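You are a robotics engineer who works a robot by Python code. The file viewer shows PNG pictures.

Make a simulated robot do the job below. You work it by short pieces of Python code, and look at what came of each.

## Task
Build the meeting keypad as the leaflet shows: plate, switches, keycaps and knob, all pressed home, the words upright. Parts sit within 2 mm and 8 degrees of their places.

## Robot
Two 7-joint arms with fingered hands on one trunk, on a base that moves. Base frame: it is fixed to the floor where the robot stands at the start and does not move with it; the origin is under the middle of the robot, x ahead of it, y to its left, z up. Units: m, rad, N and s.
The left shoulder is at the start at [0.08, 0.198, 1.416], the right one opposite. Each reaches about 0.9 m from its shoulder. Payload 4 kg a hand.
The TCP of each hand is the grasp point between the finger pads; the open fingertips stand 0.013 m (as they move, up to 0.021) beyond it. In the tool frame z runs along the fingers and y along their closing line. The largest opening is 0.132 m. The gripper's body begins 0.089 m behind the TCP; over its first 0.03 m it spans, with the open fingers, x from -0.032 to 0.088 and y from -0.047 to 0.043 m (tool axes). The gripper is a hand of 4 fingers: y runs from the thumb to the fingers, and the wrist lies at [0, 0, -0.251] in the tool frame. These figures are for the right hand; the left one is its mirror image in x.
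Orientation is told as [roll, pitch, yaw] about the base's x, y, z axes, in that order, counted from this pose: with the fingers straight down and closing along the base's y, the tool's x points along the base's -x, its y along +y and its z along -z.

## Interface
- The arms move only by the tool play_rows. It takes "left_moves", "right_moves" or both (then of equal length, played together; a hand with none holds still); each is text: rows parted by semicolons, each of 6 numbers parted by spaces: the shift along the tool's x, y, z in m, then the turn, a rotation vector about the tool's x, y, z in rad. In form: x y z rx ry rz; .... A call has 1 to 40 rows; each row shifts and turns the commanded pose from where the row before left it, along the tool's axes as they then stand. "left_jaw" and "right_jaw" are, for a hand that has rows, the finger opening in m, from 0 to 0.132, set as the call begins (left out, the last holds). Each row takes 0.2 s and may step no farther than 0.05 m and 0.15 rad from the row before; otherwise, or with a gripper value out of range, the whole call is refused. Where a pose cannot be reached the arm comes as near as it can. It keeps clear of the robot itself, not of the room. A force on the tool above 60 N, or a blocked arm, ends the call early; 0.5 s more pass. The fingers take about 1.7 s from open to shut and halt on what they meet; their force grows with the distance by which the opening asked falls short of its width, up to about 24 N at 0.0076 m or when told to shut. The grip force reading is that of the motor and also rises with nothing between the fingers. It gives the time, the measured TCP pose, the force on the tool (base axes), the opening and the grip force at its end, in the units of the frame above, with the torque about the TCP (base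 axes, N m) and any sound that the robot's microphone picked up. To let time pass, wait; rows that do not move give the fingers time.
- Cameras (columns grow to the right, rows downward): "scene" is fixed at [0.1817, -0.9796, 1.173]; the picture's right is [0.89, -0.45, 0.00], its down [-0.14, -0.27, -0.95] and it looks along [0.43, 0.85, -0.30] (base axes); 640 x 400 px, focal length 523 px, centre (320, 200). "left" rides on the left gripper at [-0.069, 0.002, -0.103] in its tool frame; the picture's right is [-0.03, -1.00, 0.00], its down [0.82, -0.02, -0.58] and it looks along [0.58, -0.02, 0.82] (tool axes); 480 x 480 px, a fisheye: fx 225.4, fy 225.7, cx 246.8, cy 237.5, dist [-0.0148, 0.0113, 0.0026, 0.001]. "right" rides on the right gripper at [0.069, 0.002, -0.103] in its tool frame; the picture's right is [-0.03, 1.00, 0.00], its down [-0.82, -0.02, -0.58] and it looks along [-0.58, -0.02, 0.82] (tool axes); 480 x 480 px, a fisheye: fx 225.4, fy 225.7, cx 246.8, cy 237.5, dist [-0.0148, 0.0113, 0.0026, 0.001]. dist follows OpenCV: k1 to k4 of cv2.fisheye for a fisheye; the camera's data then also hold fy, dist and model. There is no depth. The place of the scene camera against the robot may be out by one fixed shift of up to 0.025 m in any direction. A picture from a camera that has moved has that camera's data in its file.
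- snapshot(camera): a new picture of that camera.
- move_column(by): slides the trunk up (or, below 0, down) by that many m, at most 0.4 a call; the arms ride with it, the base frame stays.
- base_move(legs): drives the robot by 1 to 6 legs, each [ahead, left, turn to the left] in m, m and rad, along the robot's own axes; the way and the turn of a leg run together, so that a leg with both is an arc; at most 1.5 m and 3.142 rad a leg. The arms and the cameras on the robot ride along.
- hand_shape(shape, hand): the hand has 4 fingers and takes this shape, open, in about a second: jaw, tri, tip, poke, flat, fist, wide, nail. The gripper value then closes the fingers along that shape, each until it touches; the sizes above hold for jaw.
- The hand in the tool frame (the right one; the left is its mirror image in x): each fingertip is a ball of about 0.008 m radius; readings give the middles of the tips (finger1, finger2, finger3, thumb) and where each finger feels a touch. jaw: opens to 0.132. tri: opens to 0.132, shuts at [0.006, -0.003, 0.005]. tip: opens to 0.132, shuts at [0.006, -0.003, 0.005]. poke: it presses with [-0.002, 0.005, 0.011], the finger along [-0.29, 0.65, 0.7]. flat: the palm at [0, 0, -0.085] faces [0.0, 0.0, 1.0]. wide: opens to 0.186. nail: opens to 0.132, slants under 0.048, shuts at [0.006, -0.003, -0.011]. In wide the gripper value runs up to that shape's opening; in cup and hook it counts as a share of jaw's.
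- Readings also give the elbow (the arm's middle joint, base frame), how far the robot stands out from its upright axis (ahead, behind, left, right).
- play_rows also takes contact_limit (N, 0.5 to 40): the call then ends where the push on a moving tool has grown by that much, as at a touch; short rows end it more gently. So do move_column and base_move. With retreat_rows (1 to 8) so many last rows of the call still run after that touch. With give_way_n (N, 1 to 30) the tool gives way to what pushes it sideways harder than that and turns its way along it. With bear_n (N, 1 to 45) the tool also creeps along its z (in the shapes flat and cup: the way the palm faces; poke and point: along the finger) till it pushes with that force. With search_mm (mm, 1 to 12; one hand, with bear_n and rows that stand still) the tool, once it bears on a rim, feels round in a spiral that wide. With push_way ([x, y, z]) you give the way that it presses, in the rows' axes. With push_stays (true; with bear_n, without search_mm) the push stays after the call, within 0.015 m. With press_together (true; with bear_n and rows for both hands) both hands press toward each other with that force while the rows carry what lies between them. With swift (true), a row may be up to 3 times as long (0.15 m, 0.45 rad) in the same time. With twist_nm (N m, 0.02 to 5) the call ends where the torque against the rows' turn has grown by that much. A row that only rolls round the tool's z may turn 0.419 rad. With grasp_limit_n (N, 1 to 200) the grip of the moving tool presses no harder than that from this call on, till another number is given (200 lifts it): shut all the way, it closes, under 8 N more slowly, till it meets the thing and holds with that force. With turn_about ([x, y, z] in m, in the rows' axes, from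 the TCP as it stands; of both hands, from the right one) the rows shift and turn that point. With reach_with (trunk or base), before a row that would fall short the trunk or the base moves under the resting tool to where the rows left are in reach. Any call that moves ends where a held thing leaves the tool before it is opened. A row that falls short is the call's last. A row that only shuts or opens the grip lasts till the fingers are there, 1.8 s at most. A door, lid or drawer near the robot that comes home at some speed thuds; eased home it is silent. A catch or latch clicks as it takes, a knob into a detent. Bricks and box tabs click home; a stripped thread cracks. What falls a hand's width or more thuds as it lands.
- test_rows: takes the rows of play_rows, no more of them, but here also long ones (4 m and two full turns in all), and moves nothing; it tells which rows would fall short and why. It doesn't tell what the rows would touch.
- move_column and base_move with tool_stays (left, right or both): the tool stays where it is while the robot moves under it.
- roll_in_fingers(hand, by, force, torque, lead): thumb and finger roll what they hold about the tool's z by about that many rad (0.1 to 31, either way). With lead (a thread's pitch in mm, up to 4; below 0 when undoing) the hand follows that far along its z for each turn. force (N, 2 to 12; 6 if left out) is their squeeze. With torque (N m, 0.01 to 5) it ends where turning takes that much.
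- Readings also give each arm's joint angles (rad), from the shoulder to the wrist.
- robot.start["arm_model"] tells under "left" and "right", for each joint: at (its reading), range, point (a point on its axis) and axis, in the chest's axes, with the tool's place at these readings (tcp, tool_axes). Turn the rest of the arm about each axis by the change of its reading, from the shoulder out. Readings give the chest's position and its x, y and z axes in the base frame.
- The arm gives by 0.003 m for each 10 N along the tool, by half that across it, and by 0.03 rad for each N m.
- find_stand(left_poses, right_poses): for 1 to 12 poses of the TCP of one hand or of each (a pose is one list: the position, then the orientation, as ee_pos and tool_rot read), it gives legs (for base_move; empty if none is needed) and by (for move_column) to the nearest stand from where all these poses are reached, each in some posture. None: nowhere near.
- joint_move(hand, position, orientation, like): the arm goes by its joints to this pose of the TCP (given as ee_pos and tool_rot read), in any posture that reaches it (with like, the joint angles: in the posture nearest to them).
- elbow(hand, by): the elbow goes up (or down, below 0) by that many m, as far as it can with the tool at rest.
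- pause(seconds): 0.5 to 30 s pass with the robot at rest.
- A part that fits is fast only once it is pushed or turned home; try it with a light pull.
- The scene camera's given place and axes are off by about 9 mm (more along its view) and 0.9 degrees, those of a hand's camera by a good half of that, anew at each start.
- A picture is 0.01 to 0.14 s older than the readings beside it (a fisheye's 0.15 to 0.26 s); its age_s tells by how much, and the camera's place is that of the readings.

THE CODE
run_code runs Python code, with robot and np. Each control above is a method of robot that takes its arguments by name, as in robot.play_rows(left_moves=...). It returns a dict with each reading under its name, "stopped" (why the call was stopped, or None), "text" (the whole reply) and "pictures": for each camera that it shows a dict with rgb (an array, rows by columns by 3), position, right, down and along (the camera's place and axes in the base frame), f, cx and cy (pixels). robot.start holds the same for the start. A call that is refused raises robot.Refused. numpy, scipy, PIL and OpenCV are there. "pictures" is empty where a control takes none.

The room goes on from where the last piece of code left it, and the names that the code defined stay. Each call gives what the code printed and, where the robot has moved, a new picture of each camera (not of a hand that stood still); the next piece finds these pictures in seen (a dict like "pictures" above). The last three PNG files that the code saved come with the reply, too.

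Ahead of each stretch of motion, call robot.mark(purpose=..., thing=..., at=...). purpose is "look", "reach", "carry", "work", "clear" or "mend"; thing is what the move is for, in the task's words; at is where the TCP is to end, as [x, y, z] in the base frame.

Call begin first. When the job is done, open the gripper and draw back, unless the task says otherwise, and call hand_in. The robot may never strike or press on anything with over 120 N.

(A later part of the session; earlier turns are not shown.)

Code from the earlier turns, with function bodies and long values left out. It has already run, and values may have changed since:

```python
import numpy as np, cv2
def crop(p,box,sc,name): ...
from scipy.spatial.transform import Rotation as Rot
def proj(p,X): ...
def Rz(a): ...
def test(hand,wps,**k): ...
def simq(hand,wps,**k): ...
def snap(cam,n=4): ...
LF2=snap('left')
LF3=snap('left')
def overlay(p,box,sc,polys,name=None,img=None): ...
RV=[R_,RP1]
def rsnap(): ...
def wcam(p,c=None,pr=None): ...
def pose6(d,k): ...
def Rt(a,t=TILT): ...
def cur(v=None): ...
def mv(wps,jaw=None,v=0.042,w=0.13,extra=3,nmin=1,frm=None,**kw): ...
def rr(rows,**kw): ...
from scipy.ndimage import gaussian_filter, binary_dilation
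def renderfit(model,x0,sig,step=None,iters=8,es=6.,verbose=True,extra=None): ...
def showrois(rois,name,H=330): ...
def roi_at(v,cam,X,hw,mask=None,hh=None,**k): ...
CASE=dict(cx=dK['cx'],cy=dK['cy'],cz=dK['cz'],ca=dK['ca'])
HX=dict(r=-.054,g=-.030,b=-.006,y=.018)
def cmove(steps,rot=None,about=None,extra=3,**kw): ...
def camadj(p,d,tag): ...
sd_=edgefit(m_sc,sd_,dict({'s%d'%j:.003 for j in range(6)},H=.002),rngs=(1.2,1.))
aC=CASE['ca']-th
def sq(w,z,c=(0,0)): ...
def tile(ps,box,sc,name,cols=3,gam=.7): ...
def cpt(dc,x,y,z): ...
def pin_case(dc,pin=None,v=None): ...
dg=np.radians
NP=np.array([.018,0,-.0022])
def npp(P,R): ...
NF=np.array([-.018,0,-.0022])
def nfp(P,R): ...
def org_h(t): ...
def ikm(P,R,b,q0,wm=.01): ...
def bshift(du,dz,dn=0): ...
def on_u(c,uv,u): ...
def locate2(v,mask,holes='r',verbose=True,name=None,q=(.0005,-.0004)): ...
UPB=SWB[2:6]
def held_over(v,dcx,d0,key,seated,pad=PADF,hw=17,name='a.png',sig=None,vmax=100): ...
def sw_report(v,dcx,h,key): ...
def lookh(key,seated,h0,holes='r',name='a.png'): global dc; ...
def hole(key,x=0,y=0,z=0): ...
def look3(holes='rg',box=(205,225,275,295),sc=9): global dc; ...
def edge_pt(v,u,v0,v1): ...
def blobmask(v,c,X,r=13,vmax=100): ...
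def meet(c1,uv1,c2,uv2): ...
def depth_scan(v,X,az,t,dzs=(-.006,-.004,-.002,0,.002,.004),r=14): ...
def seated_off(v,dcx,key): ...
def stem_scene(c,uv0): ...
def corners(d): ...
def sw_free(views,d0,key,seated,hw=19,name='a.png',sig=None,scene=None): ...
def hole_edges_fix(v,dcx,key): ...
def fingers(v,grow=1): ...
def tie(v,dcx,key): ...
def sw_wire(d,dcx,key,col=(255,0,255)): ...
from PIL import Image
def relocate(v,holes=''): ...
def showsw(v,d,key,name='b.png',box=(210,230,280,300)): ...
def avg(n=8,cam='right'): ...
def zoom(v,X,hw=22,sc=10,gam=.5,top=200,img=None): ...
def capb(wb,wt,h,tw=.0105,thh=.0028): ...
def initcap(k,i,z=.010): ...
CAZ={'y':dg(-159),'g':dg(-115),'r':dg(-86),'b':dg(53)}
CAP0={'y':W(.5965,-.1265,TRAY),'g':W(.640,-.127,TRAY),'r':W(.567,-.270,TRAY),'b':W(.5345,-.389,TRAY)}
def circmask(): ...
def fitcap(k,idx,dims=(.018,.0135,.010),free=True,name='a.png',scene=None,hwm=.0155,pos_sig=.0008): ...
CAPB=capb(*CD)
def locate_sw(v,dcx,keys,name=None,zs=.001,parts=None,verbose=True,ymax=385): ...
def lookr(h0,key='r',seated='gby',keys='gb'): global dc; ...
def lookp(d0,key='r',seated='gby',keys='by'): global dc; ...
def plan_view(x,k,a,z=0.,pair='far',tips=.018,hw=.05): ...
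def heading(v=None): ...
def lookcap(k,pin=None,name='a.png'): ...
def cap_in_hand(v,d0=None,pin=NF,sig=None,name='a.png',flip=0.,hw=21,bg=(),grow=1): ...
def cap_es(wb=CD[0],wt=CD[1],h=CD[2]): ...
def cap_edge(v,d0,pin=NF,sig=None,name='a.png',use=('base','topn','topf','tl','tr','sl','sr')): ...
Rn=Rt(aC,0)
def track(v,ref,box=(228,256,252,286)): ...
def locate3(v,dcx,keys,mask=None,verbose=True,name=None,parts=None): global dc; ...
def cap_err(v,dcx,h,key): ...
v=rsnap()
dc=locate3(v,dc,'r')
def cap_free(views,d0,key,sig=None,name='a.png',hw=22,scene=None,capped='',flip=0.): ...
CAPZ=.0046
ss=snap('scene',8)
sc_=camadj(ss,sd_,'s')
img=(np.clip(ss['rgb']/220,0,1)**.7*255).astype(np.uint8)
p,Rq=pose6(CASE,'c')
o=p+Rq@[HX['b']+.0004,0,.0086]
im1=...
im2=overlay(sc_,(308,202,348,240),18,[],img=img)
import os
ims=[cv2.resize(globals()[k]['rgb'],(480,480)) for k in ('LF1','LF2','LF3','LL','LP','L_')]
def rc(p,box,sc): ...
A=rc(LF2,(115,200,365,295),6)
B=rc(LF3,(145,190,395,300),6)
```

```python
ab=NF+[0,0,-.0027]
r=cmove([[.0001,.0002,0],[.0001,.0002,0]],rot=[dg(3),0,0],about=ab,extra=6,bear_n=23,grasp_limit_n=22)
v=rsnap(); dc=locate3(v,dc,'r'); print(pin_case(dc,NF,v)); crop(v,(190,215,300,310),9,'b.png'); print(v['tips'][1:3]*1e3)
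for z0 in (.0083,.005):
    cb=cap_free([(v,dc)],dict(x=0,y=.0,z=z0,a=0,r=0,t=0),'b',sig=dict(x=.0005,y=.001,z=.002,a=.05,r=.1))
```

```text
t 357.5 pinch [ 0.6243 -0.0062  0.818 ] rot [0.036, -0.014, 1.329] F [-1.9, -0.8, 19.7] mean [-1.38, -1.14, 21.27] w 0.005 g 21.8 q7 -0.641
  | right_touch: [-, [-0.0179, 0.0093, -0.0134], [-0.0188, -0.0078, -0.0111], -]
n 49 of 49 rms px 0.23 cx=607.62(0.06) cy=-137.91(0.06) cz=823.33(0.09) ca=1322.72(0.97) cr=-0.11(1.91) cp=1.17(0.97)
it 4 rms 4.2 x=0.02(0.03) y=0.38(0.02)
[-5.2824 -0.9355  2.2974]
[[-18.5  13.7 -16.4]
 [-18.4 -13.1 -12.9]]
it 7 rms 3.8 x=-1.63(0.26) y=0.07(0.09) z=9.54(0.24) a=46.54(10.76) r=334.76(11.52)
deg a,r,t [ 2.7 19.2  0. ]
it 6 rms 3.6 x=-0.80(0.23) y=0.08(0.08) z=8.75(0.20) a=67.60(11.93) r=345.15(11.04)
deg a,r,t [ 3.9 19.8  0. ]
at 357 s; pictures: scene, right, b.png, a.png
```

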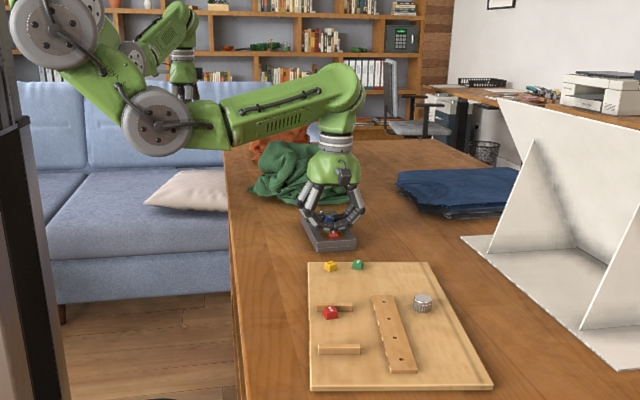

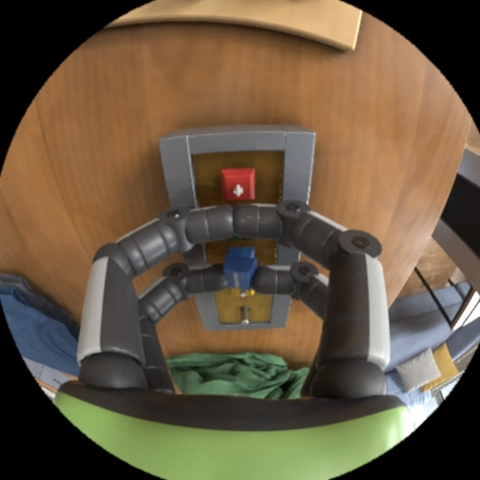

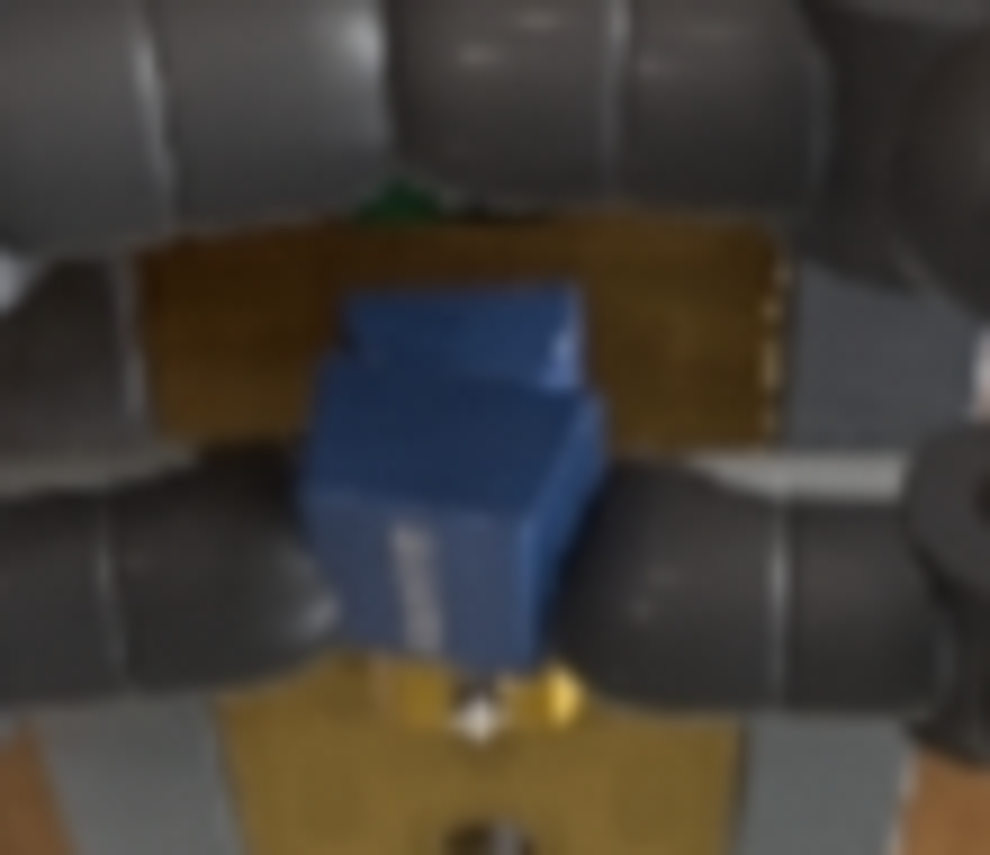

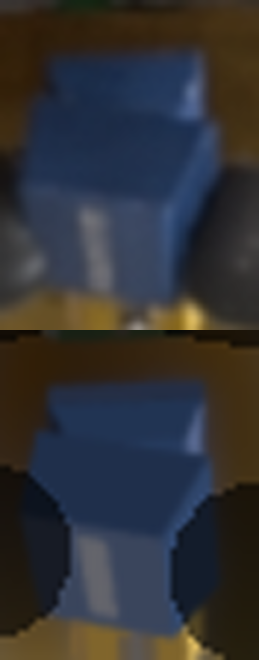

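```python
robot.mark(purpose='mend',thing='blue keycap',at=nfp(cpt(dc,HX['b']+.0004,0,.008),Rn)[0].round(4).tolist())
r=cmove([[0,0,.002],[0,0,.002],[0,0,.002],[0,0,.002],[0,0,.0015]],rot=[dg(-3),0,0],about=ab,extra=4,grasp_limit_n=4)
v=rsnap(); dc=locate3(v,dc,'r'); print(pin_case(dc,NF,v)); crop(v,(190,215,300,310),9,'b.png'); print(v['tips'][1:3]*1e3)
cb=cap_free([(v,dc)],dict(x=0,y=.0,z=.0087,a=0,r=.1,t=0),'b',sig=dict(x=.0005,y=.001,z=.002,a=.05,r=.2))
```

```text
t 358.8 pinch [ 0.6252 -0.0056  0.82  ] rot [-0.004, -0.01, 1.328] F [0.0, -0.5, 4.5] mean None w 0.0045 g 5.0 q7 -0.618
  | right_touch: [-, [-0.0177, 0.0087, -0.0104], [-0.0193, -0.0076, -0.0103], -]
  | stopped in row 5 (right hand): the held thing left the tool; the commanded pose is now the measured one
n 56 of 56 rms px 0.22 cx=607.77(0.05) cy=-137.34(0.06) cz=822.66(0.08) ca=1322.82(0.80) cr=-0.33(1.92) cp=1.42(0.98)
it 3 rms 4.4 x=-0.08(0.03) y=0.30(0.02)
[-5.2564 -1.5666  4.9345]
[[-18.   13.7 -11.5]
 [-18.4 -13.1 -12.9]]
it 6 rms 3.7 x=-1.07(0.18) y=-0.54(0.10) z=9.25(0.15) a=34.90(9.98) r=55.11(11.02)
deg a,r,t [2.  3.2 0. ]
at 359 s; pictures: scene, b.png, a.png
```

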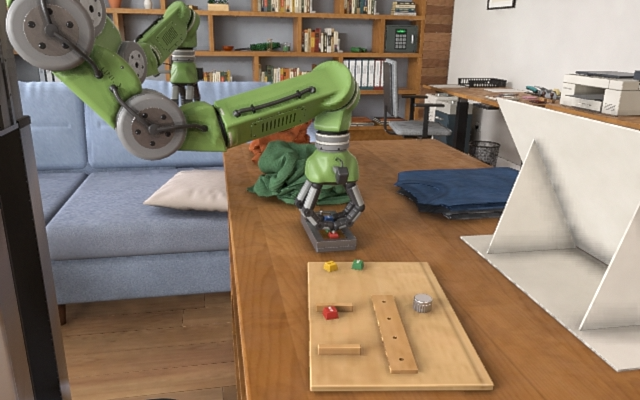

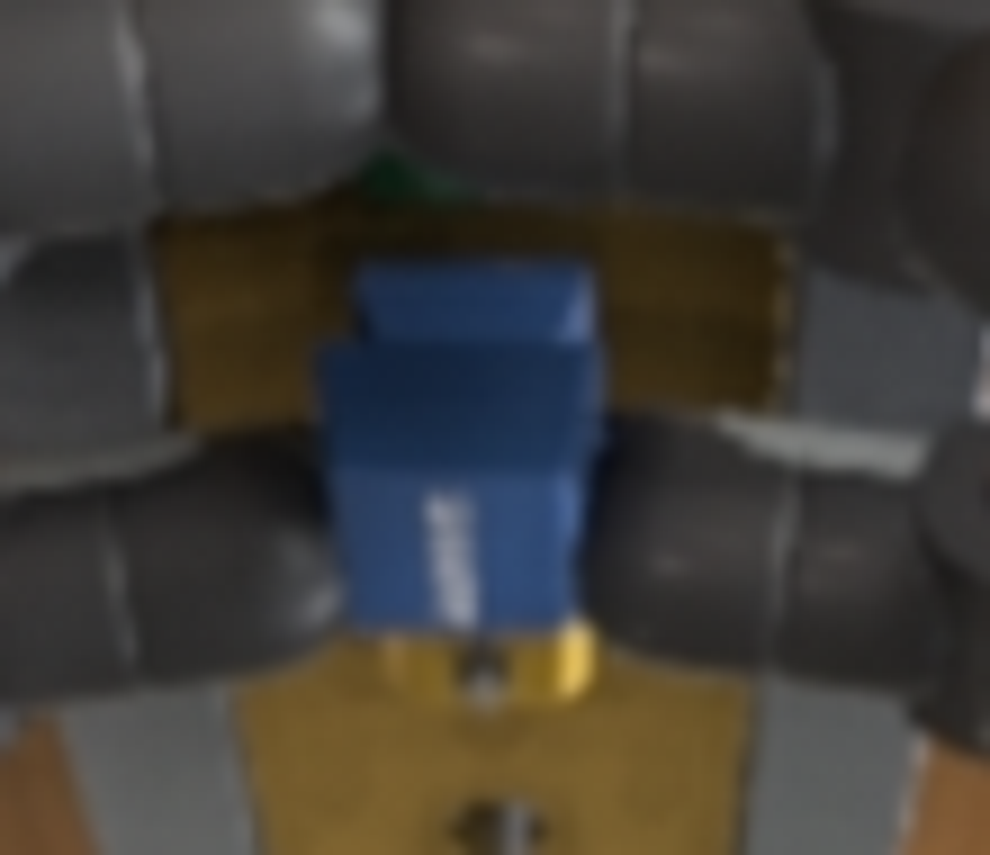

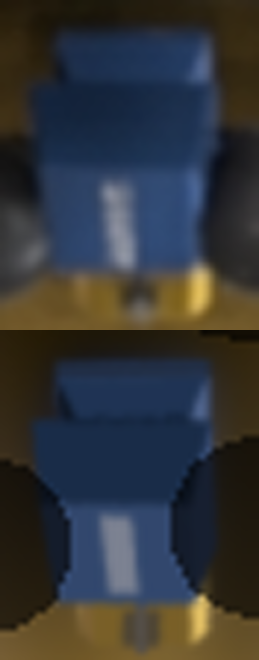

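```python
def prof_edge(c,v,Pn,T,rng=2.5):
    """offset in mm (along the given world direction) of the image step nearest to the model points, using colour gradient"""
    im=gaussian_filter(v['rgb'].astype(float),(.4,.4,0)); out=[]
    from scipy.ndimage import map_coordinates
    ts=np.linspace(-.002,.002,81); G=np.zeros(len(ts)-1)
    for X in Pn:
        uv=proj(c,X+ts[:,None]*T); pr=np.stack([map_coordinates(im[...,k],[uv[:,1],uv[:,0]],order=3) for k in range(3)],1); G+=np.linalg.norm(np.diff(pr,axis=0),axis=1)
    i=G.argmax(); return (ts[i]+ts[i+1])/2*1e3,G[i]/len(Pn)
def cap_offsets(v,dcx,key,z=.00865):
    c=wcam(v,None,cur(v)); p,Rq=pose6(dcx,'c'); o=p+Rq@[HX[key]+dcx['qx'],dcx['qy'],0]; ex,ey=Rq[:,0],Rq[:,1]; L=lambda pts:np.array(pts)*1e-3@Rq.T+o; z*=1e3
    ys=np.linspace(-4,4,9)
    r={'sw near':prof_edge(c,v,L([[-7.75,y,-2] for y in ys]),ex),'cap near':prof_edge(c,v,L([[-8.5,y,z] for y in ys]),ex),'cap far':prof_edge(c,v,L([[6.775,y,z+9.5] for y in np.r_[-5:-2:4j,3:5:3j]]),ex),
       'sw -y':prof_edge(c,v,L([[-7.75,-7.75,zz] for zz in np.linspace(-1,.4,4)]),ey),'sw +y':prof_edge(c,v,L([[x,7.75,-2] for x in np.linspace(-6,-2,4)]),ey),
       'cap -y':prof_edge(c,v,L([[-8.5+f*1.725,-8.5+f*1.725,z+f*9.5] for f in np.linspace(.1,.45,5)]),ey),'cap +y':prof_edge(c,v,L([[x,8.5,z] for x in np.linspace(-7,-3,5)]),ey)}
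    print({k:(round(a,2),round(b,1)) for k,(a,b) in r.items()}); return r
_=cap_offsets(v,dc,'b')
for i in (-2,-3,-4,-5):
    vv=RV[i]; dd=locate3(vv,dc,'r',verbose=False); print(i,pin_case(dd,NF,vv)); _=cap_offsets(vv,dd,'b')
```

```text
{'sw near': (np.float64(-0.07), np.float64(1.5)), 'cap near': (np.float64(-1.52), np.float64(0.9)), 'cap far': (np.float64(-0.57), np.float64(1.7)), 'sw -y': (np.float64(0.13), np.float64(1.7)), 'sw +y': (np.float64(0.28), np.float64(4.6)), 'cap -y': (np.float64(-1.22), np.float64(1.4)), 'cap +y': (np.float64(-0.12), np.float64(3.1))}
-2 [-5.2817 -0.9274  2.2975]
{'sw near': (np.float64(-0.02), np.float64(1.3)), 'cap near': (np.float64(-0.82), np.float64(0.4)), 'cap far': (np.float64(0.38), np.float64(1.4)), 'sw -y': (np.float64(0.23), np.float64(1.4)), 'sw +y': (np.float64(0.13), np.float64(3.8)), 'cap -y': (np.float64(-1.52), np.float64(1.4)), 'cap +y': (np.float64(0.13), np.float64(2.7))}
-3 [-5.4615 -0.7248  5.6078]
{'sw near': (np.float64(-0.12), np.float64(1.7)), 'cap near': (np.float64(-1.92), np.float64(0.9)), 'cap far': (np.float64(-0.68), np.float64(1.9)), 'sw -y': (np.float64(0.08), np.float64(1.5)), 'sw +y': (np.float64(0.28), np.float64(3.7)), 'cap -y': (np.float64(0.03), np.float64(2.1)), 'cap +y': (np.float64(0.98), np.float64(3.8))}
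-4 [-5.6748 -0.2106  6.6974]
{'sw near': (np.float64(0.08), np.float64(1.3)), 'cap near': (np.float64(-1.52), np.float64(0.7)), 'cap far': (np.float64(-0.68), np.float64(1.9)), 'sw -y': (np.float64(-0.12), np.float64(1.4)), 'sw +y': (np.float64(0.13), np.float64(3.8)), 'cap -y': (np.float64(-0.17), np.float64(1.6)), 'cap +y': (np.float64(0.73), np.float64(2.9))}
-5 [-5.454   0.2113  7.6201]
{'sw near': (np.float64(-0.07), np.float64(1.3)), 'cap near': (np.float64(-1.38), np.float64(0.8)), 'cap far': (np.float64(-0.38), np.float64(2.0)), 'sw -y': (np.float64(0.03), np.float64(1.2)), 'sw +y': (np.float64(0.28), np.float64(3.2)), 'cap -y': (np.float64(-0.22), np.float64(1.5)), 'cap +y': (np.float64(0.92), np.float64(3.7))}
at 359 s; pictures: none, as the robot has not moved
```

```python
vb3=v
r=cmove([[0,0,.001],[.0002,.0001,.0008],[.0003,0,0]],extra=3,grasp_limit_n=6)
v=rsnap(); dc=locate3(v,dc,'r'); nz=pin_case(dc,NF,v); print(nz); crop(v,(190,215,300,310),9,'b.png'); print(v['tips'][1:3]*1e3)
print('shift px',track(v,vb3,(232,264,248,283)))
```

```text
t 360.0 pinch [ 0.6246 -0.0049  0.8199] rot [-0.002, -0.008, 1.329] F [0.0, 1.4, 0.3] mean [-0.13, 0.44, 0.35] w 0.0039 g 5.5 q7 -0.614
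  | right_touch: [-, [-0.0184, 0.0094, -0.0099], [-0.018, -0.0068, -0.0086], -]
n 54 of 55 rms px 0.23 cx=607.53(0.06) cy=-137.55(0.06) cz=822.90(0.08) ca=1322.76(0.90) cr=0.02(1.90) cp=-0.85(0.97)
it 2 rms 3.8 x=0.00(0.03) y=0.27(0.02)
[-4.2254 -1.2141  4.461 ]
[[-18.3  14.2 -11.6]
 [-18.5 -12.  -11.7]]
shift px (array([ 0.407 , -1.8146], dtype=float32), 0.9828097260387859)
at 360 s; pictures: scene, b.png
```

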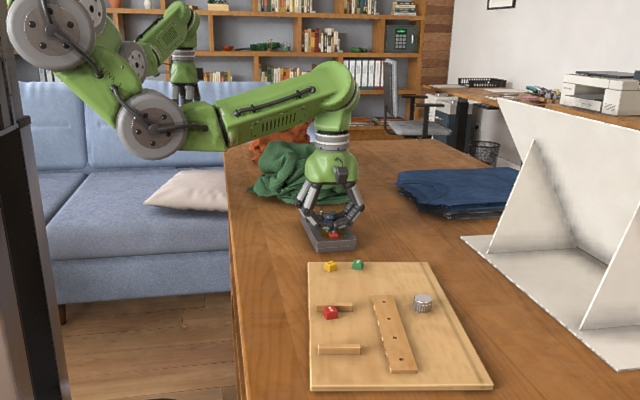

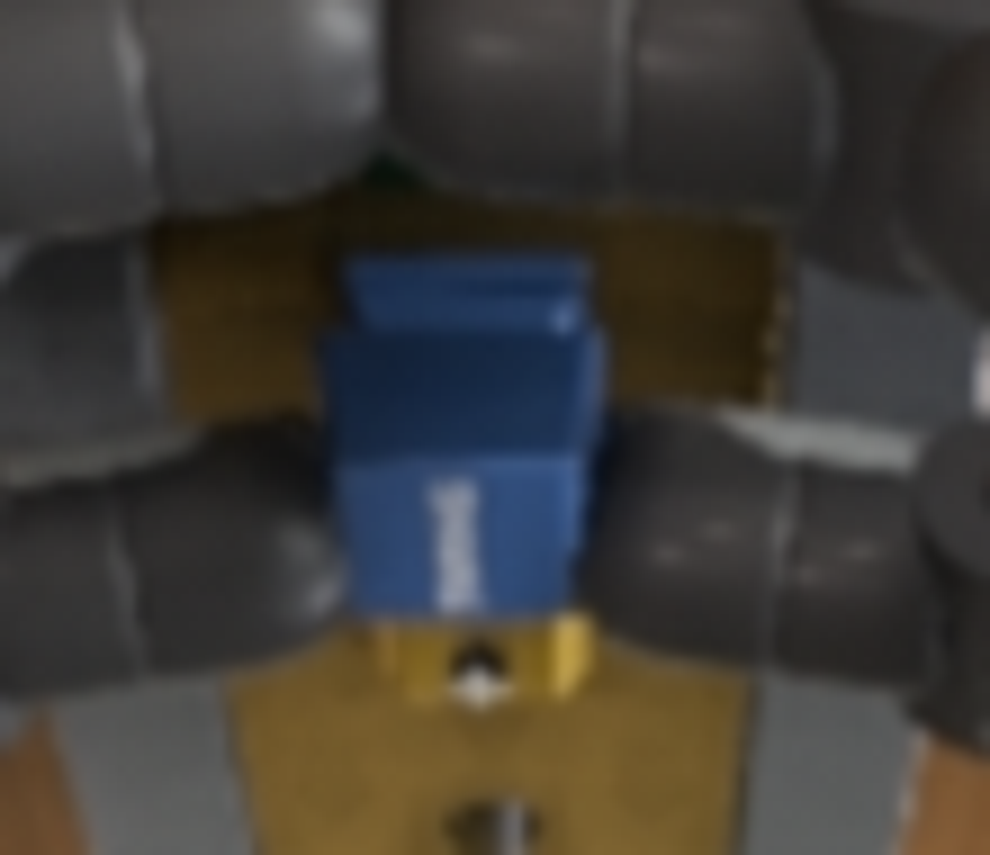

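```python
for z_ in (.0086,.0068,.0056): print(z_); _=cap_offsets(v,dc,'b',z=z_)
cb=cap_free([(v,dc)],dict(x=0,y=.0,z=.007,a=0,r=0,t=0),'b',sig=dict(y=.001,z=.002,a=.05,r=.2))
ss=snap('scene',8); sc_=camadj(ss,sd_,'s'); img=(np.clip(ss['rgb']/220,0,1)**.7*255).astype(np.uint8)
p,Rq=pose6(CASE,'c'); o=p+Rq@[HX['b']+.0004,0,.0086]
im1=overlay(sc_,(308,202,348,240),18,[((sq(.017,0))@Rq.T+o,(0,255,255)),((sq(.01355,.0095))@Rq.T+o,(0,255,255))],img=img); im2=overlay(sc_,(308,202,348,240),18,[],img=img)
Image.fromarray(np.hstack([im1,im2])).save('b.png')
```

```text
0.0086
{'sw near': (np.float64(0.13), np.float64(1.6)), 'cap near': (np.float64(-1.72), np.float64(1.1)), 'cap far': (np.float64(-1.22), np.float64(1.7)), 'sw -y': (np.float64(-0.12), np.float64(1.9)), 'sw +y': (np.float64(0.38), np.float64(2.3)), 'cap -y': (np.float64(-0.52), np.float64(1.5)), 'cap +y': (np.float64(0.23), np.float64(3.6))}
0.0068
{'sw near': (np.float64(0.13), np.float64(1.6)), 'cap near': (np.float64(-0.17), np.float64(1.1)), 'cap far': (np.float64(0.78), np.float64(1.7)), 'sw -y': (np.float64(-0.12), np.float64(1.9)), 'sw +y': (np.float64(0.38), np.float64(2.3)), 'cap -y': (np.float64(-0.92), np.float64(1.3)), 'cap +y': (np.float64(0.32), np.float64(3.7))}
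0.0056
{'sw near': (np.float64(0.13), np.float64(1.6)), 'cap near': (np.float64(0.82), np.float64(1.1)), 'cap far': (np.float64(1.98), np.float64(1.7)), 'sw -y': (np.float64(-0.12), np.float64(1.9)), 'sw +y': (np.float64(0.38), np.float64(2.3)), 'cap -y': (np.float64(-1.18), np.float64(1.2)), 'cap +y': (np.float64(0.38), np.float64(3.6))}
it 2 rms 4.5 y=-0.09(0.11) z=7.33(0.04) a=28.12(11.52) r=48.62(10.95)
deg a,r,t [1.6 2.8 0. ]
at 360 s; pictures: a.png, b.png
```

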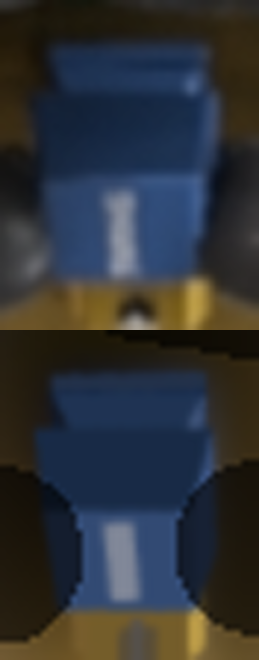

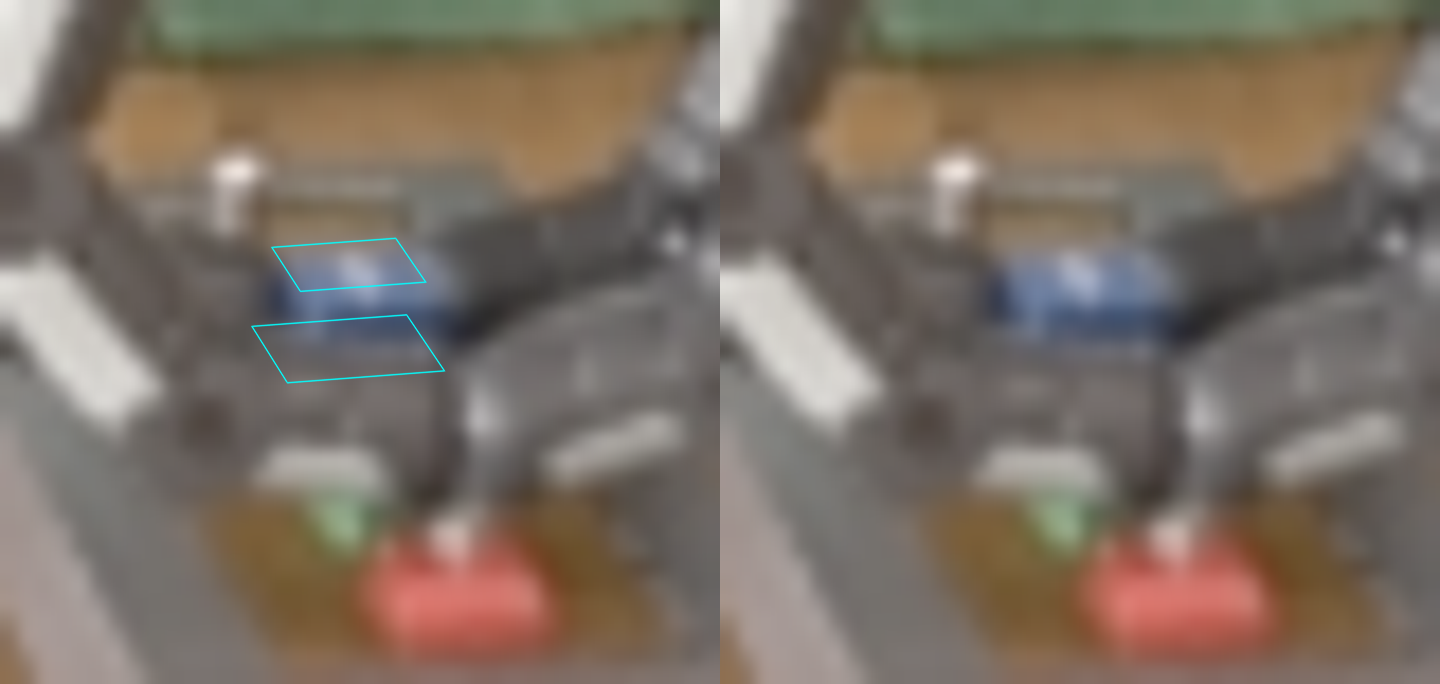

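```python
robot.mark(purpose='work',thing='blue keycap',at=nfp(cpt(dc,HX['b']+.0004,0,.002),Rn)[0].round(4).tolist())
r=cmove([[0,.0003,0],[0,.0002,0]],extra=4,bear_n=11,grasp_limit_n=8)
v=rsnap(); dc=locate3(v,dc,'r'); print(pin_case(dc,NF,v)); crop(v,(190,215,300,310),9,'b.png'); print(v['tips'][1:3]*1e3)
for z0 in (.0068,.005):
    cb=cap_free([(v,dc)],dict(x=0,y=.0,z=z0,a=0,r=0,t=0),'b',sig=dict(y=.001,z=.002,a=.05,r=.2))
```

```text
t 361.4 pinch [ 0.6247 -0.0045  0.8173] rot [-0.006, -0.007, 1.328] F [-3.6, 0.9, 11.2] mean [-2.1, 0.3, 11.09] w 0.0054 g 8.0 q7 -0.6
  | right_touch: [-, [-0.0178, 0.0088, -0.0111], [-0.0187, -0.0068, -0.0118], -]
  | heard: snap
n 53 of 55 rms px 0.17 cx=607.76(0.05) cy=-137.42(0.06) cz=822.88(0.08) ca=1322.91(0.78) cr=-0.12(1.89) cp=-0.86(0.94)
it 2 rms 3.8 x=-0.05(0.03) y=0.35(0.02)
[-4.0664 -1.1133  1.8281]
[[-17.8  14.5 -11.5]
 [-18.5 -12.  -11.7]]
it 3 rms 4.4 y=0.02(0.09) z=6.17(0.03) a=17.66(9.34) r=34.96(10.58)
deg a,r,t [1. 2. 0.]
it 3 rms 4.2 y=-0.00(0.08) z=5.71(0.03) a=15.45(8.12) r=30.12(8.88)
deg a,r,t [0.9 1.7 0. ]
at 361 s; pictures: scene, b.png, a.png
```

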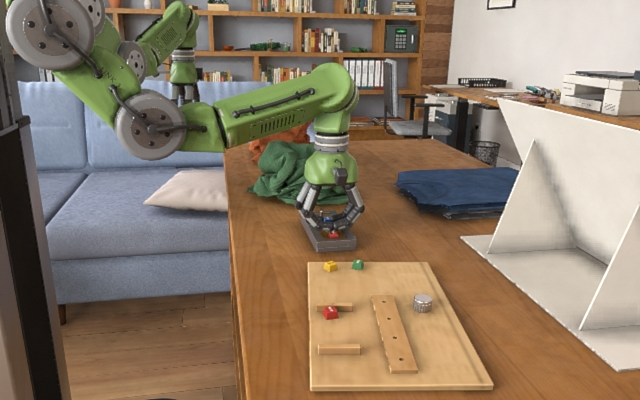

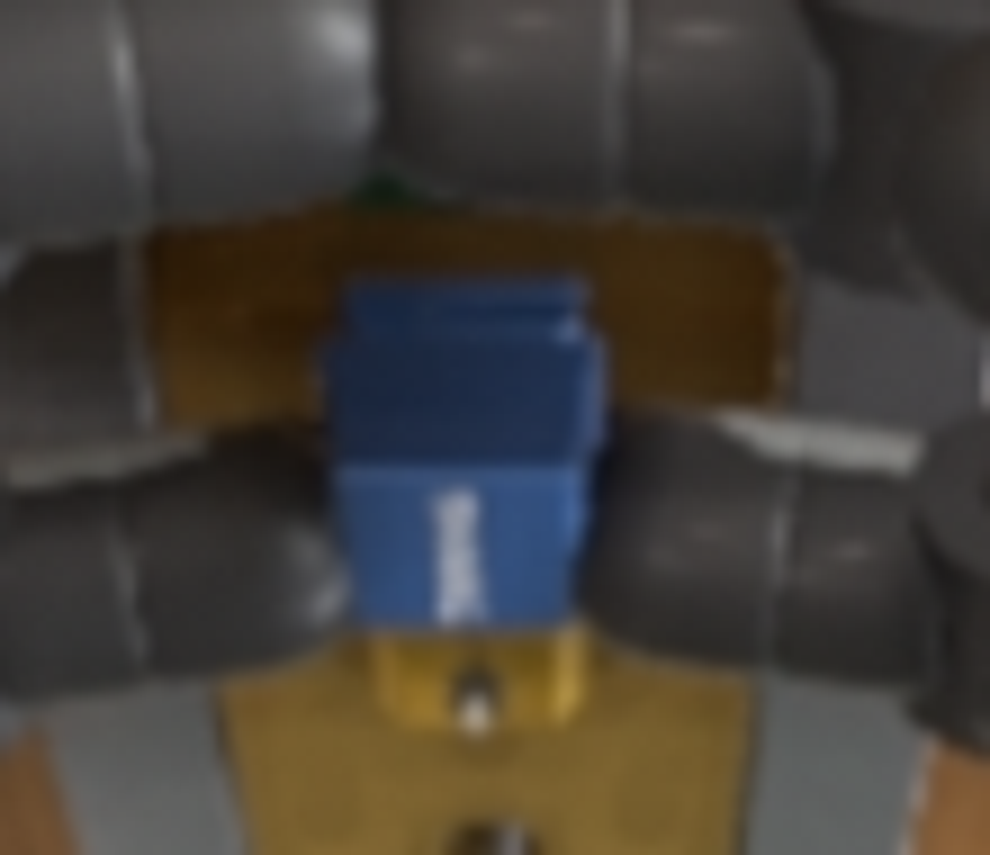

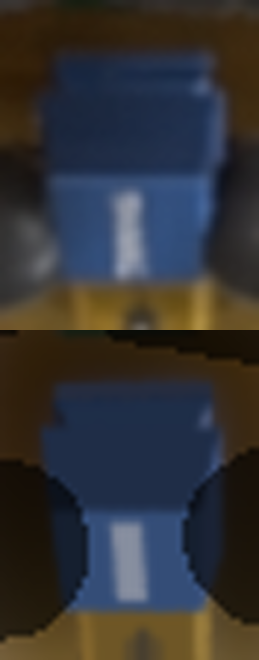

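```python
vb4,dcb4=v,dict(dc); s0=snap('scene',6)
P,R=cur(v)
robot.mark(purpose='work',thing='blue keycap',at=(P+[0,0,.002]).round(4).tolist())
r=cmove([[0,-.0003,.002],[0,-.0002,.002],[0,0,.001],[0,0,.0007]],extra=3)
v=rsnap(); dc=locate3(v,dc,'r'); print(pin_case(dc,NF,v)); tile([vb4,v],(180,150,310,340),5,'b.png',cols=2)
s1=snap('scene',6); tile([s0,s1],(295,200,365,260),9,'a.png',cols=2)
```

```text
t 362.9 pinch [ 0.6245 -0.0047  0.8183] rot [-0.002, -0.008, 1.328] F [0.2, 0.2, -0.8] mean [0.56, 0.42, -0.57] w 0.0043 g 8.3 q7 -0.609
  | right_touch: [-, [-0.0196, 0.0082, -0.0097], [-0.0182, -0.0088, -0.0093], -]
  | stopped in row 6 (right hand): the held thing left the tool; the commanded pose is now the measured one
n 54 of 55 rms px 0.22 cx=607.93(0.05) cy=-137.78(0.06) cz=823.02(0.08) ca=1323.61(0.84) cr=0.42(1.91) cp=-0.26(0.98)
it 1 rms 4.2 x=-0.03(0.03) y=0.26(0.02)
[-3.9444 -0.7031  2.76  ]
at 363 s; pictures: scene, b.png, a.png
```

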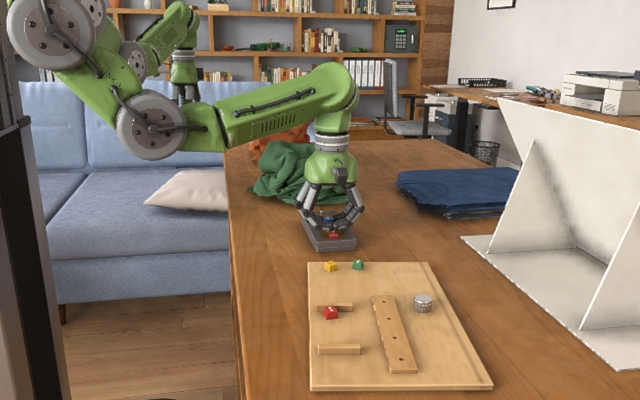

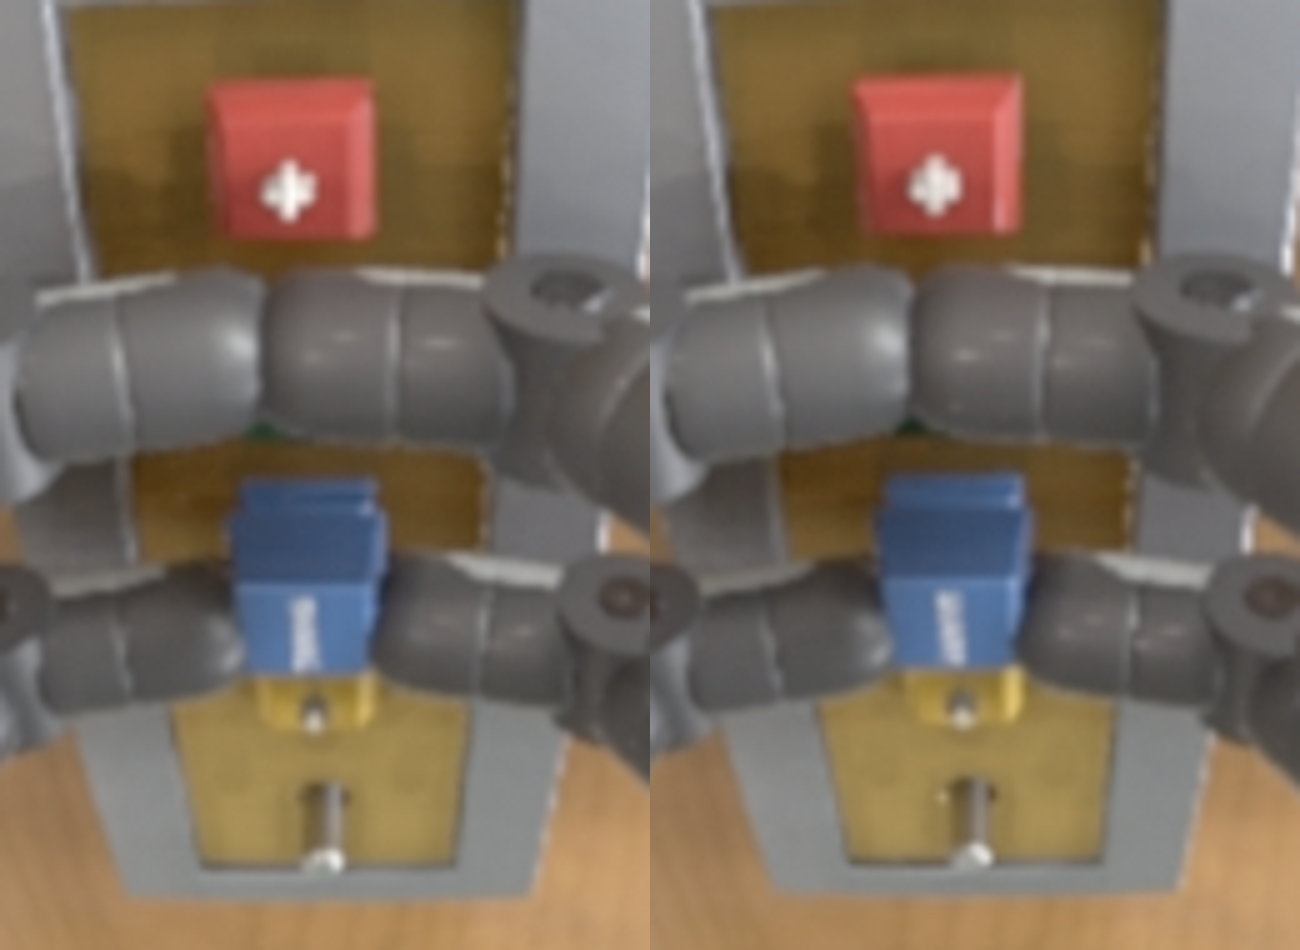

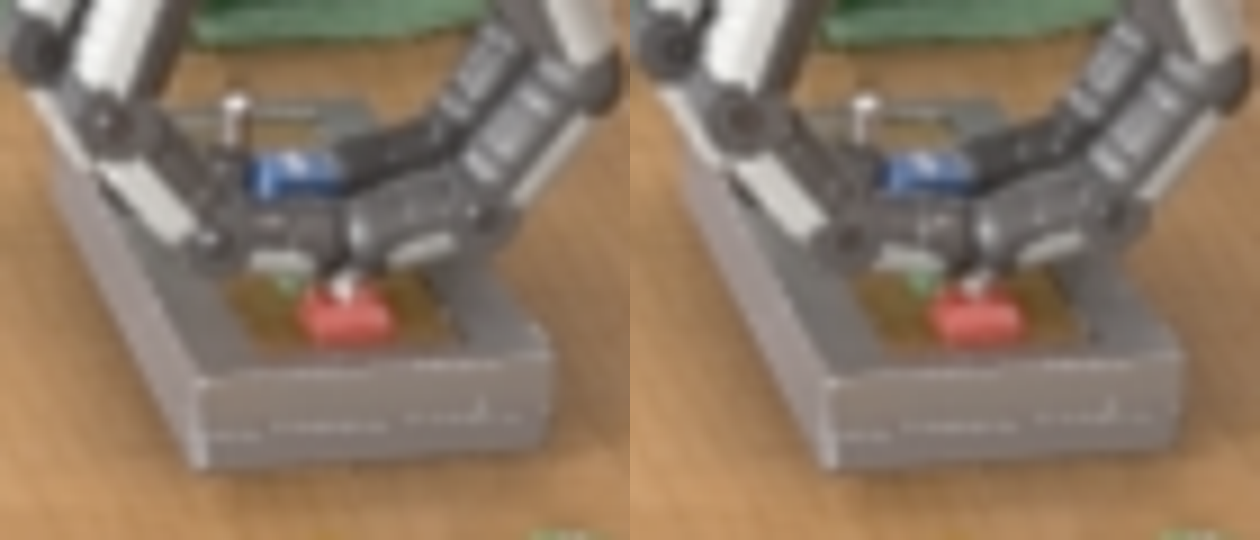

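```python
vb5=v
r=cmove([[0,0,.0008],[0,0,.0007]],extra=3)
v=rsnap(); dc=locate3(v,dc,'r'); print(pin_case(dc,NF,v)); tile([vb5,v],(180,150,310,340),5,'b.png',cols=2)
s2=snap('scene',6); tile([s1,s2],(295,200,365,260),9,'a.png',cols=2)
for box in ((305,240,357,256),(326,228,342,241)):
    a=s1['rgb'][box[1]:box[3],box[0]:box[2]].astype(np.float32).mean(-1); b=s2['rgb'][box[1]:box[3],box[0]:box[2]].astype(np.float32).mean(-1)
    print(cv2.findTransformECC(a,b,np.eye(2,3,dtype=np.float32),cv2.MOTION_TRANSLATION)[1][:,2])
```

```text
t 363.9 pinch [ 0.6244 -0.0046  0.8187] rot [-0.003, -0.006, 1.329] F [-0.3, -2.7, -3.1] mean [-0.18, -1.31, -3.36] w 0.0042 g 7.7 q7 -0.609
  | right_touch: [-, [-0.0192, 0.0084, -0.0095], [-0.0174, -0.0076, -0.008], -]
n 54 of 54 rms px 0.23 cx=608.03(0.05) cy=-137.78(0.06) cz=823.10(0.08) ca=1323.32(0.85) cr=0.27(1.89) cp=-0.24(0.98)
it 3 rms 3.7 x=-0.12(0.02) y=0.36(0.02)
[-3.8665 -0.5061  2.9852]
[-0.0699 -0.0182]
[-0.1    -0.5901]
at 364 s; pictures: scene, b.png, a.png
```

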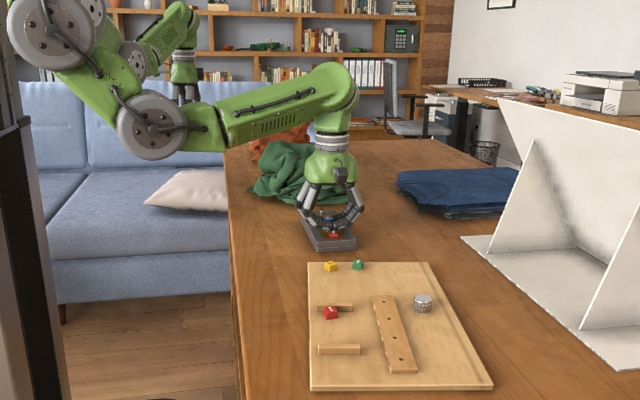

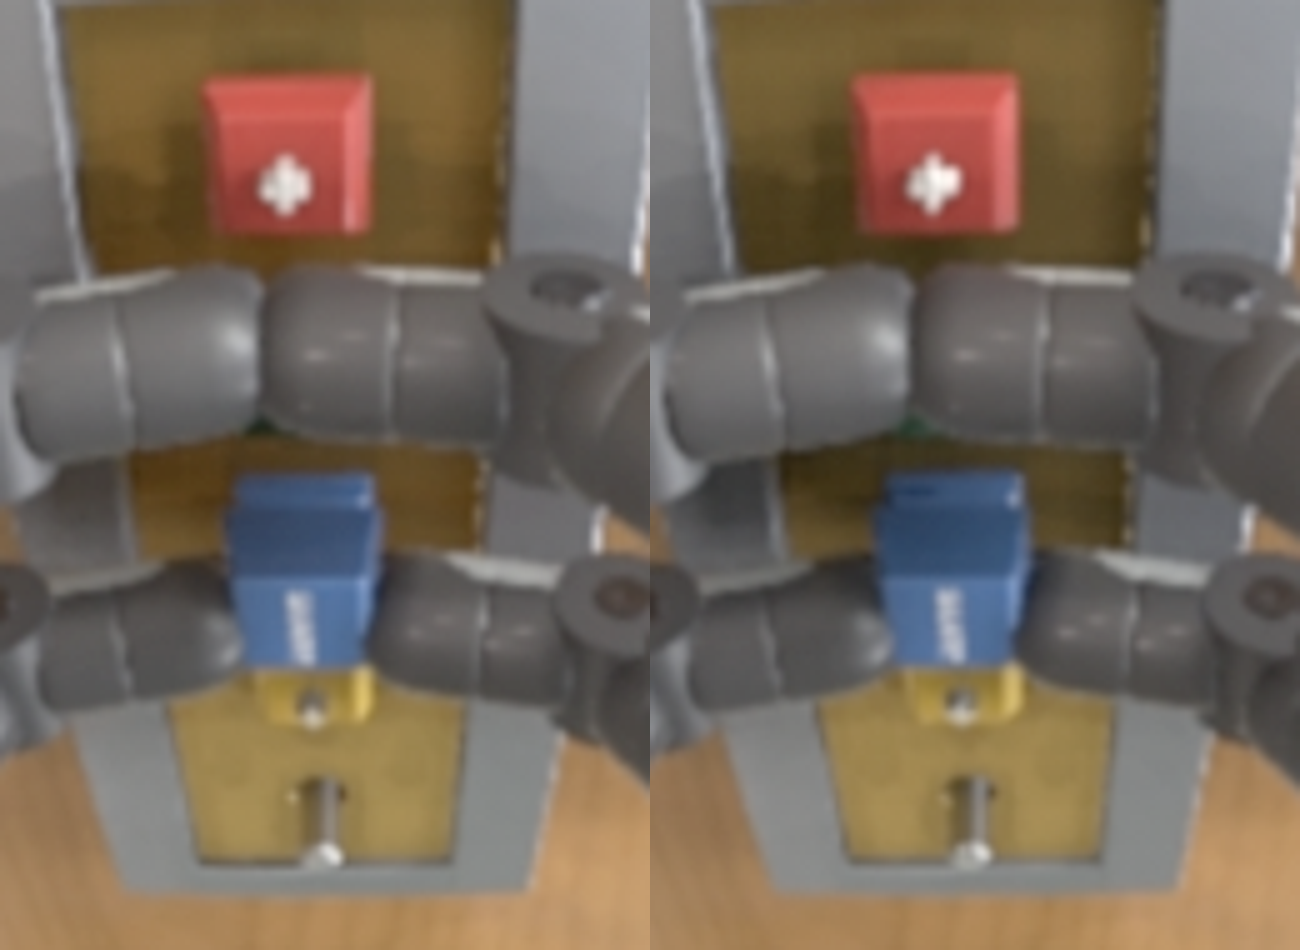

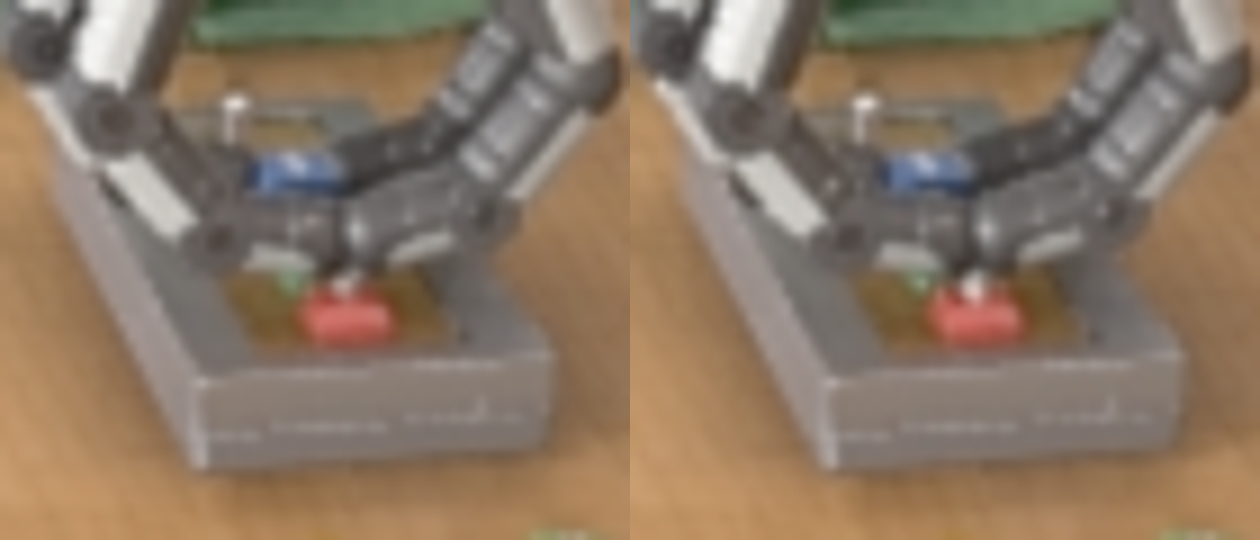

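```python
CAPZ=.0056
aY=CAZ['y']+2*np.pi; Ry_=Rt(aY,0); P,R=cur(v); print(np.degrees(aY))
up=P+[0,0,.024]; end=npp(CAP0['y']+[0,0,.021],Ry_)
wps=[(up,Rn),((up+end[0])/2+[0,0,.012],Rt((aC+aY)/2,0)),end]
test('right',wps); simq('right',wps)
```

```text
201.51812248002383
20 every row is in reach
right fingertips at the last pose, as now bent (base frame): [[0.54, -0.289, 0.84], [0.505, -0.303, 0.839], [0.502, -0.276, 0.839], [0.539, -0.278, 0.84]]
[0.624 0.013 0.848] [-0.24  0.01  0.55  1.3   2.24  2.39 -0.75] 0.0 elb [ 0.33 -0.06  1.04] wr [0.62 0.01 1.1 ]
[0.621 0.002 0.849] [-0.22 -0.02  0.6   1.3   2.24  2.39 -0.98] 0.0 elb [ 0.33 -0.07  1.04] wr [0.62 0.   1.1 ]
[ 0.615 -0.016  0.849] [-0.18 -0.08  0.65  1.3   2.24  2.39 -1.24] 0.0 elb [ 0.32 -0.07  1.05] wr [ 0.62 -0.02  1.1 ]
[ 0.609 -0.038  0.85 ] [-0.13 -0.14  0.71  1.3   2.25  2.38 -1.5 ] 0.0 elb [ 0.31 -0.08  1.05] wr [ 0.61 -0.04  1.1 ]
[ 0.603 -0.058  0.85 ] [-0.08 -0.19  0.76  1.29  2.25  2.37 -1.76] 0.0 elb [ 0.3  -0.09  1.05] wr [ 0.6  -0.06  1.1 ]
[ 0.598 -0.074  0.848] [-0.04 -0.23  0.8   1.28  2.26  2.36 -2.01] 0.0 elb [ 0.3  -0.09  1.05] wr [ 0.6  -0.07  1.1 ]
[ 0.593 -0.091  0.845] [ 0.   -0.26  0.83  1.27  2.28  2.33 -2.25] 0.0 elb [ 0.29 -0.09  1.05] wr [ 0.59 -0.09  1.1 ]
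[ 0.588 -0.107  0.839] [ 0.05 -0.29  0.86  1.25  2.31  2.29 -2.48] 0.0 elb [ 0.28 -0.1   1.05] wr [ 0.59 -0.11  1.09]
[ 0.583 -0.123  0.832] [ 0.09 -0.32  0.87  1.24  2.33  2.25 -2.71] 0.0 elb [ 0.28 -0.1   1.05] wr [ 0.58 -0.12  1.08]
[ 0.581 -0.132  0.828] [ 0.12 -0.33  0.88  1.22  2.35  2.23 -2.84] 0.0 elb [ 0.28 -0.1   1.05] wr [ 0.58 -0.13  1.08]
[ 0.581 -0.132  0.828] [ 0.12 -0.33  0.88  1.22  2.35  2.23 -2.84] 0.0 elb [ 0.28 -0.1   1.05] wr [ 0.58 -0.13  1.08]
at 364 s; pictures: scene
```

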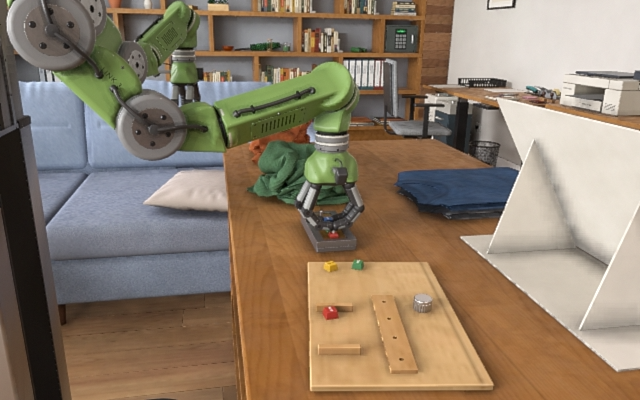

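```python
robot.mark(purpose='clear',thing='blue keycap',at=up.round(4).tolist())
r=rr([[0,0,0],[0,0,0],[0,0,-.002],[0,0,-.007]],right_jaw=.019,grasp_limit_n=20)
robot.mark(purpose='reach',thing='yellow keycap',at=npp(CAP0['y'],Ry_)[0].round(4).tolist())
r=mv(wps,v=.02,w=.14,extra=3)
v,e,da=lookcap('y',NP)
```

```text
t 365.7 pinch [ 0.6235 -0.0044  0.831 ] rot [-0.003, -0.009, 1.328] F [-1.0, -0.3, 1.2] mean None w 0.0183 g 0.1 q7 -0.644
t 369.6 pinch [ 0.5972 -0.1269  0.8207] rot [-0.004, 0.001, -3.046] F [-0.3, 0.0, -0.6] mean [0.39, 0.03, 0.19] w 0.0185 g 0.0 q7 -2.84
it 7 rms 2.7 x=536.11(0.05) y=-287.00(0.05) a=-2759.89(5.62)
y [ 0.5944 -0.1281  0.8087] -158.1
cap from nails, tool axes mm [-3.0284  0.1654 19.2329] turn 0.4 tips [ 16.6  17.3 -18.6 -17.6]
at 370 s; pictures: scene, right, a.png
```

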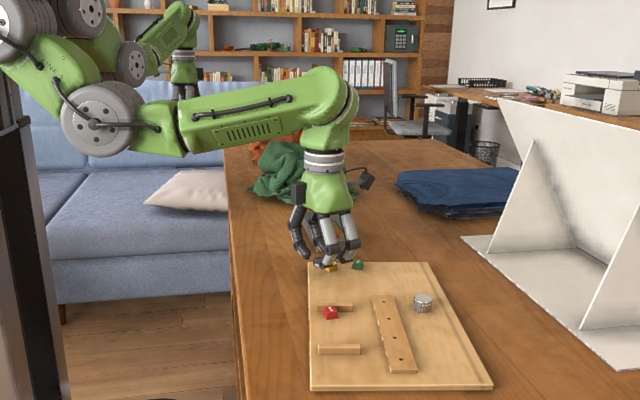

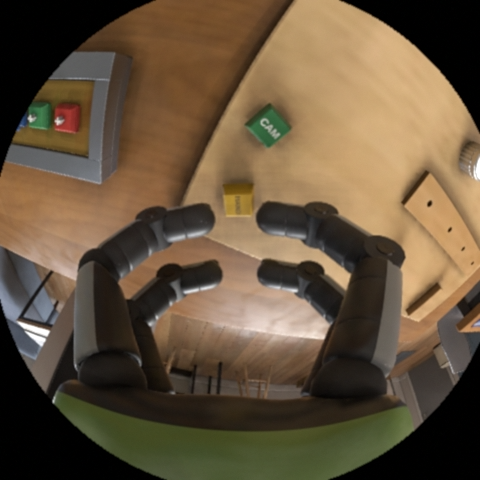

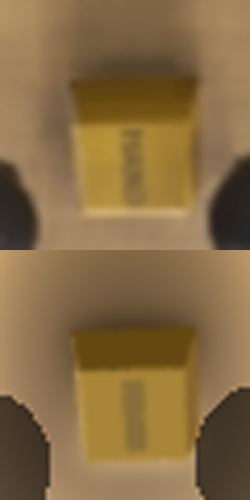

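```python
r=rr([[-.001,0,.003],[-.001,0,.004],[0,0,.004],[0,0,.0035],[0,0,.001]]+[[0,0,0]]*3)
v,e,da=lookcap('y',NP); crop(v,(185,170,295,265),9,'b.png')
```

```text
t 371.3 pinch [ 0.5961 -0.1273  0.8041] rot [-0.004, 0.001, -3.048] F [0.2, 0.0, 0.5] mean [-0.08, -0.05, -0.21] w 0.0185 g 0.0 q7 -2.806
it 3 rms 4.8 x=537.70(0.03) y=-285.97(0.03) a=-2772.33(4.52)
y [ 0.5957 -0.1267  0.8087] -158.8
cap from nails, tool axes mm [-0.1787 -0.7673  2.5663] turn -0.3 tips [ 16.6  17.3 -18.6 -17.6]
at 371 s; pictures: scene, right, a.png, b.png
```

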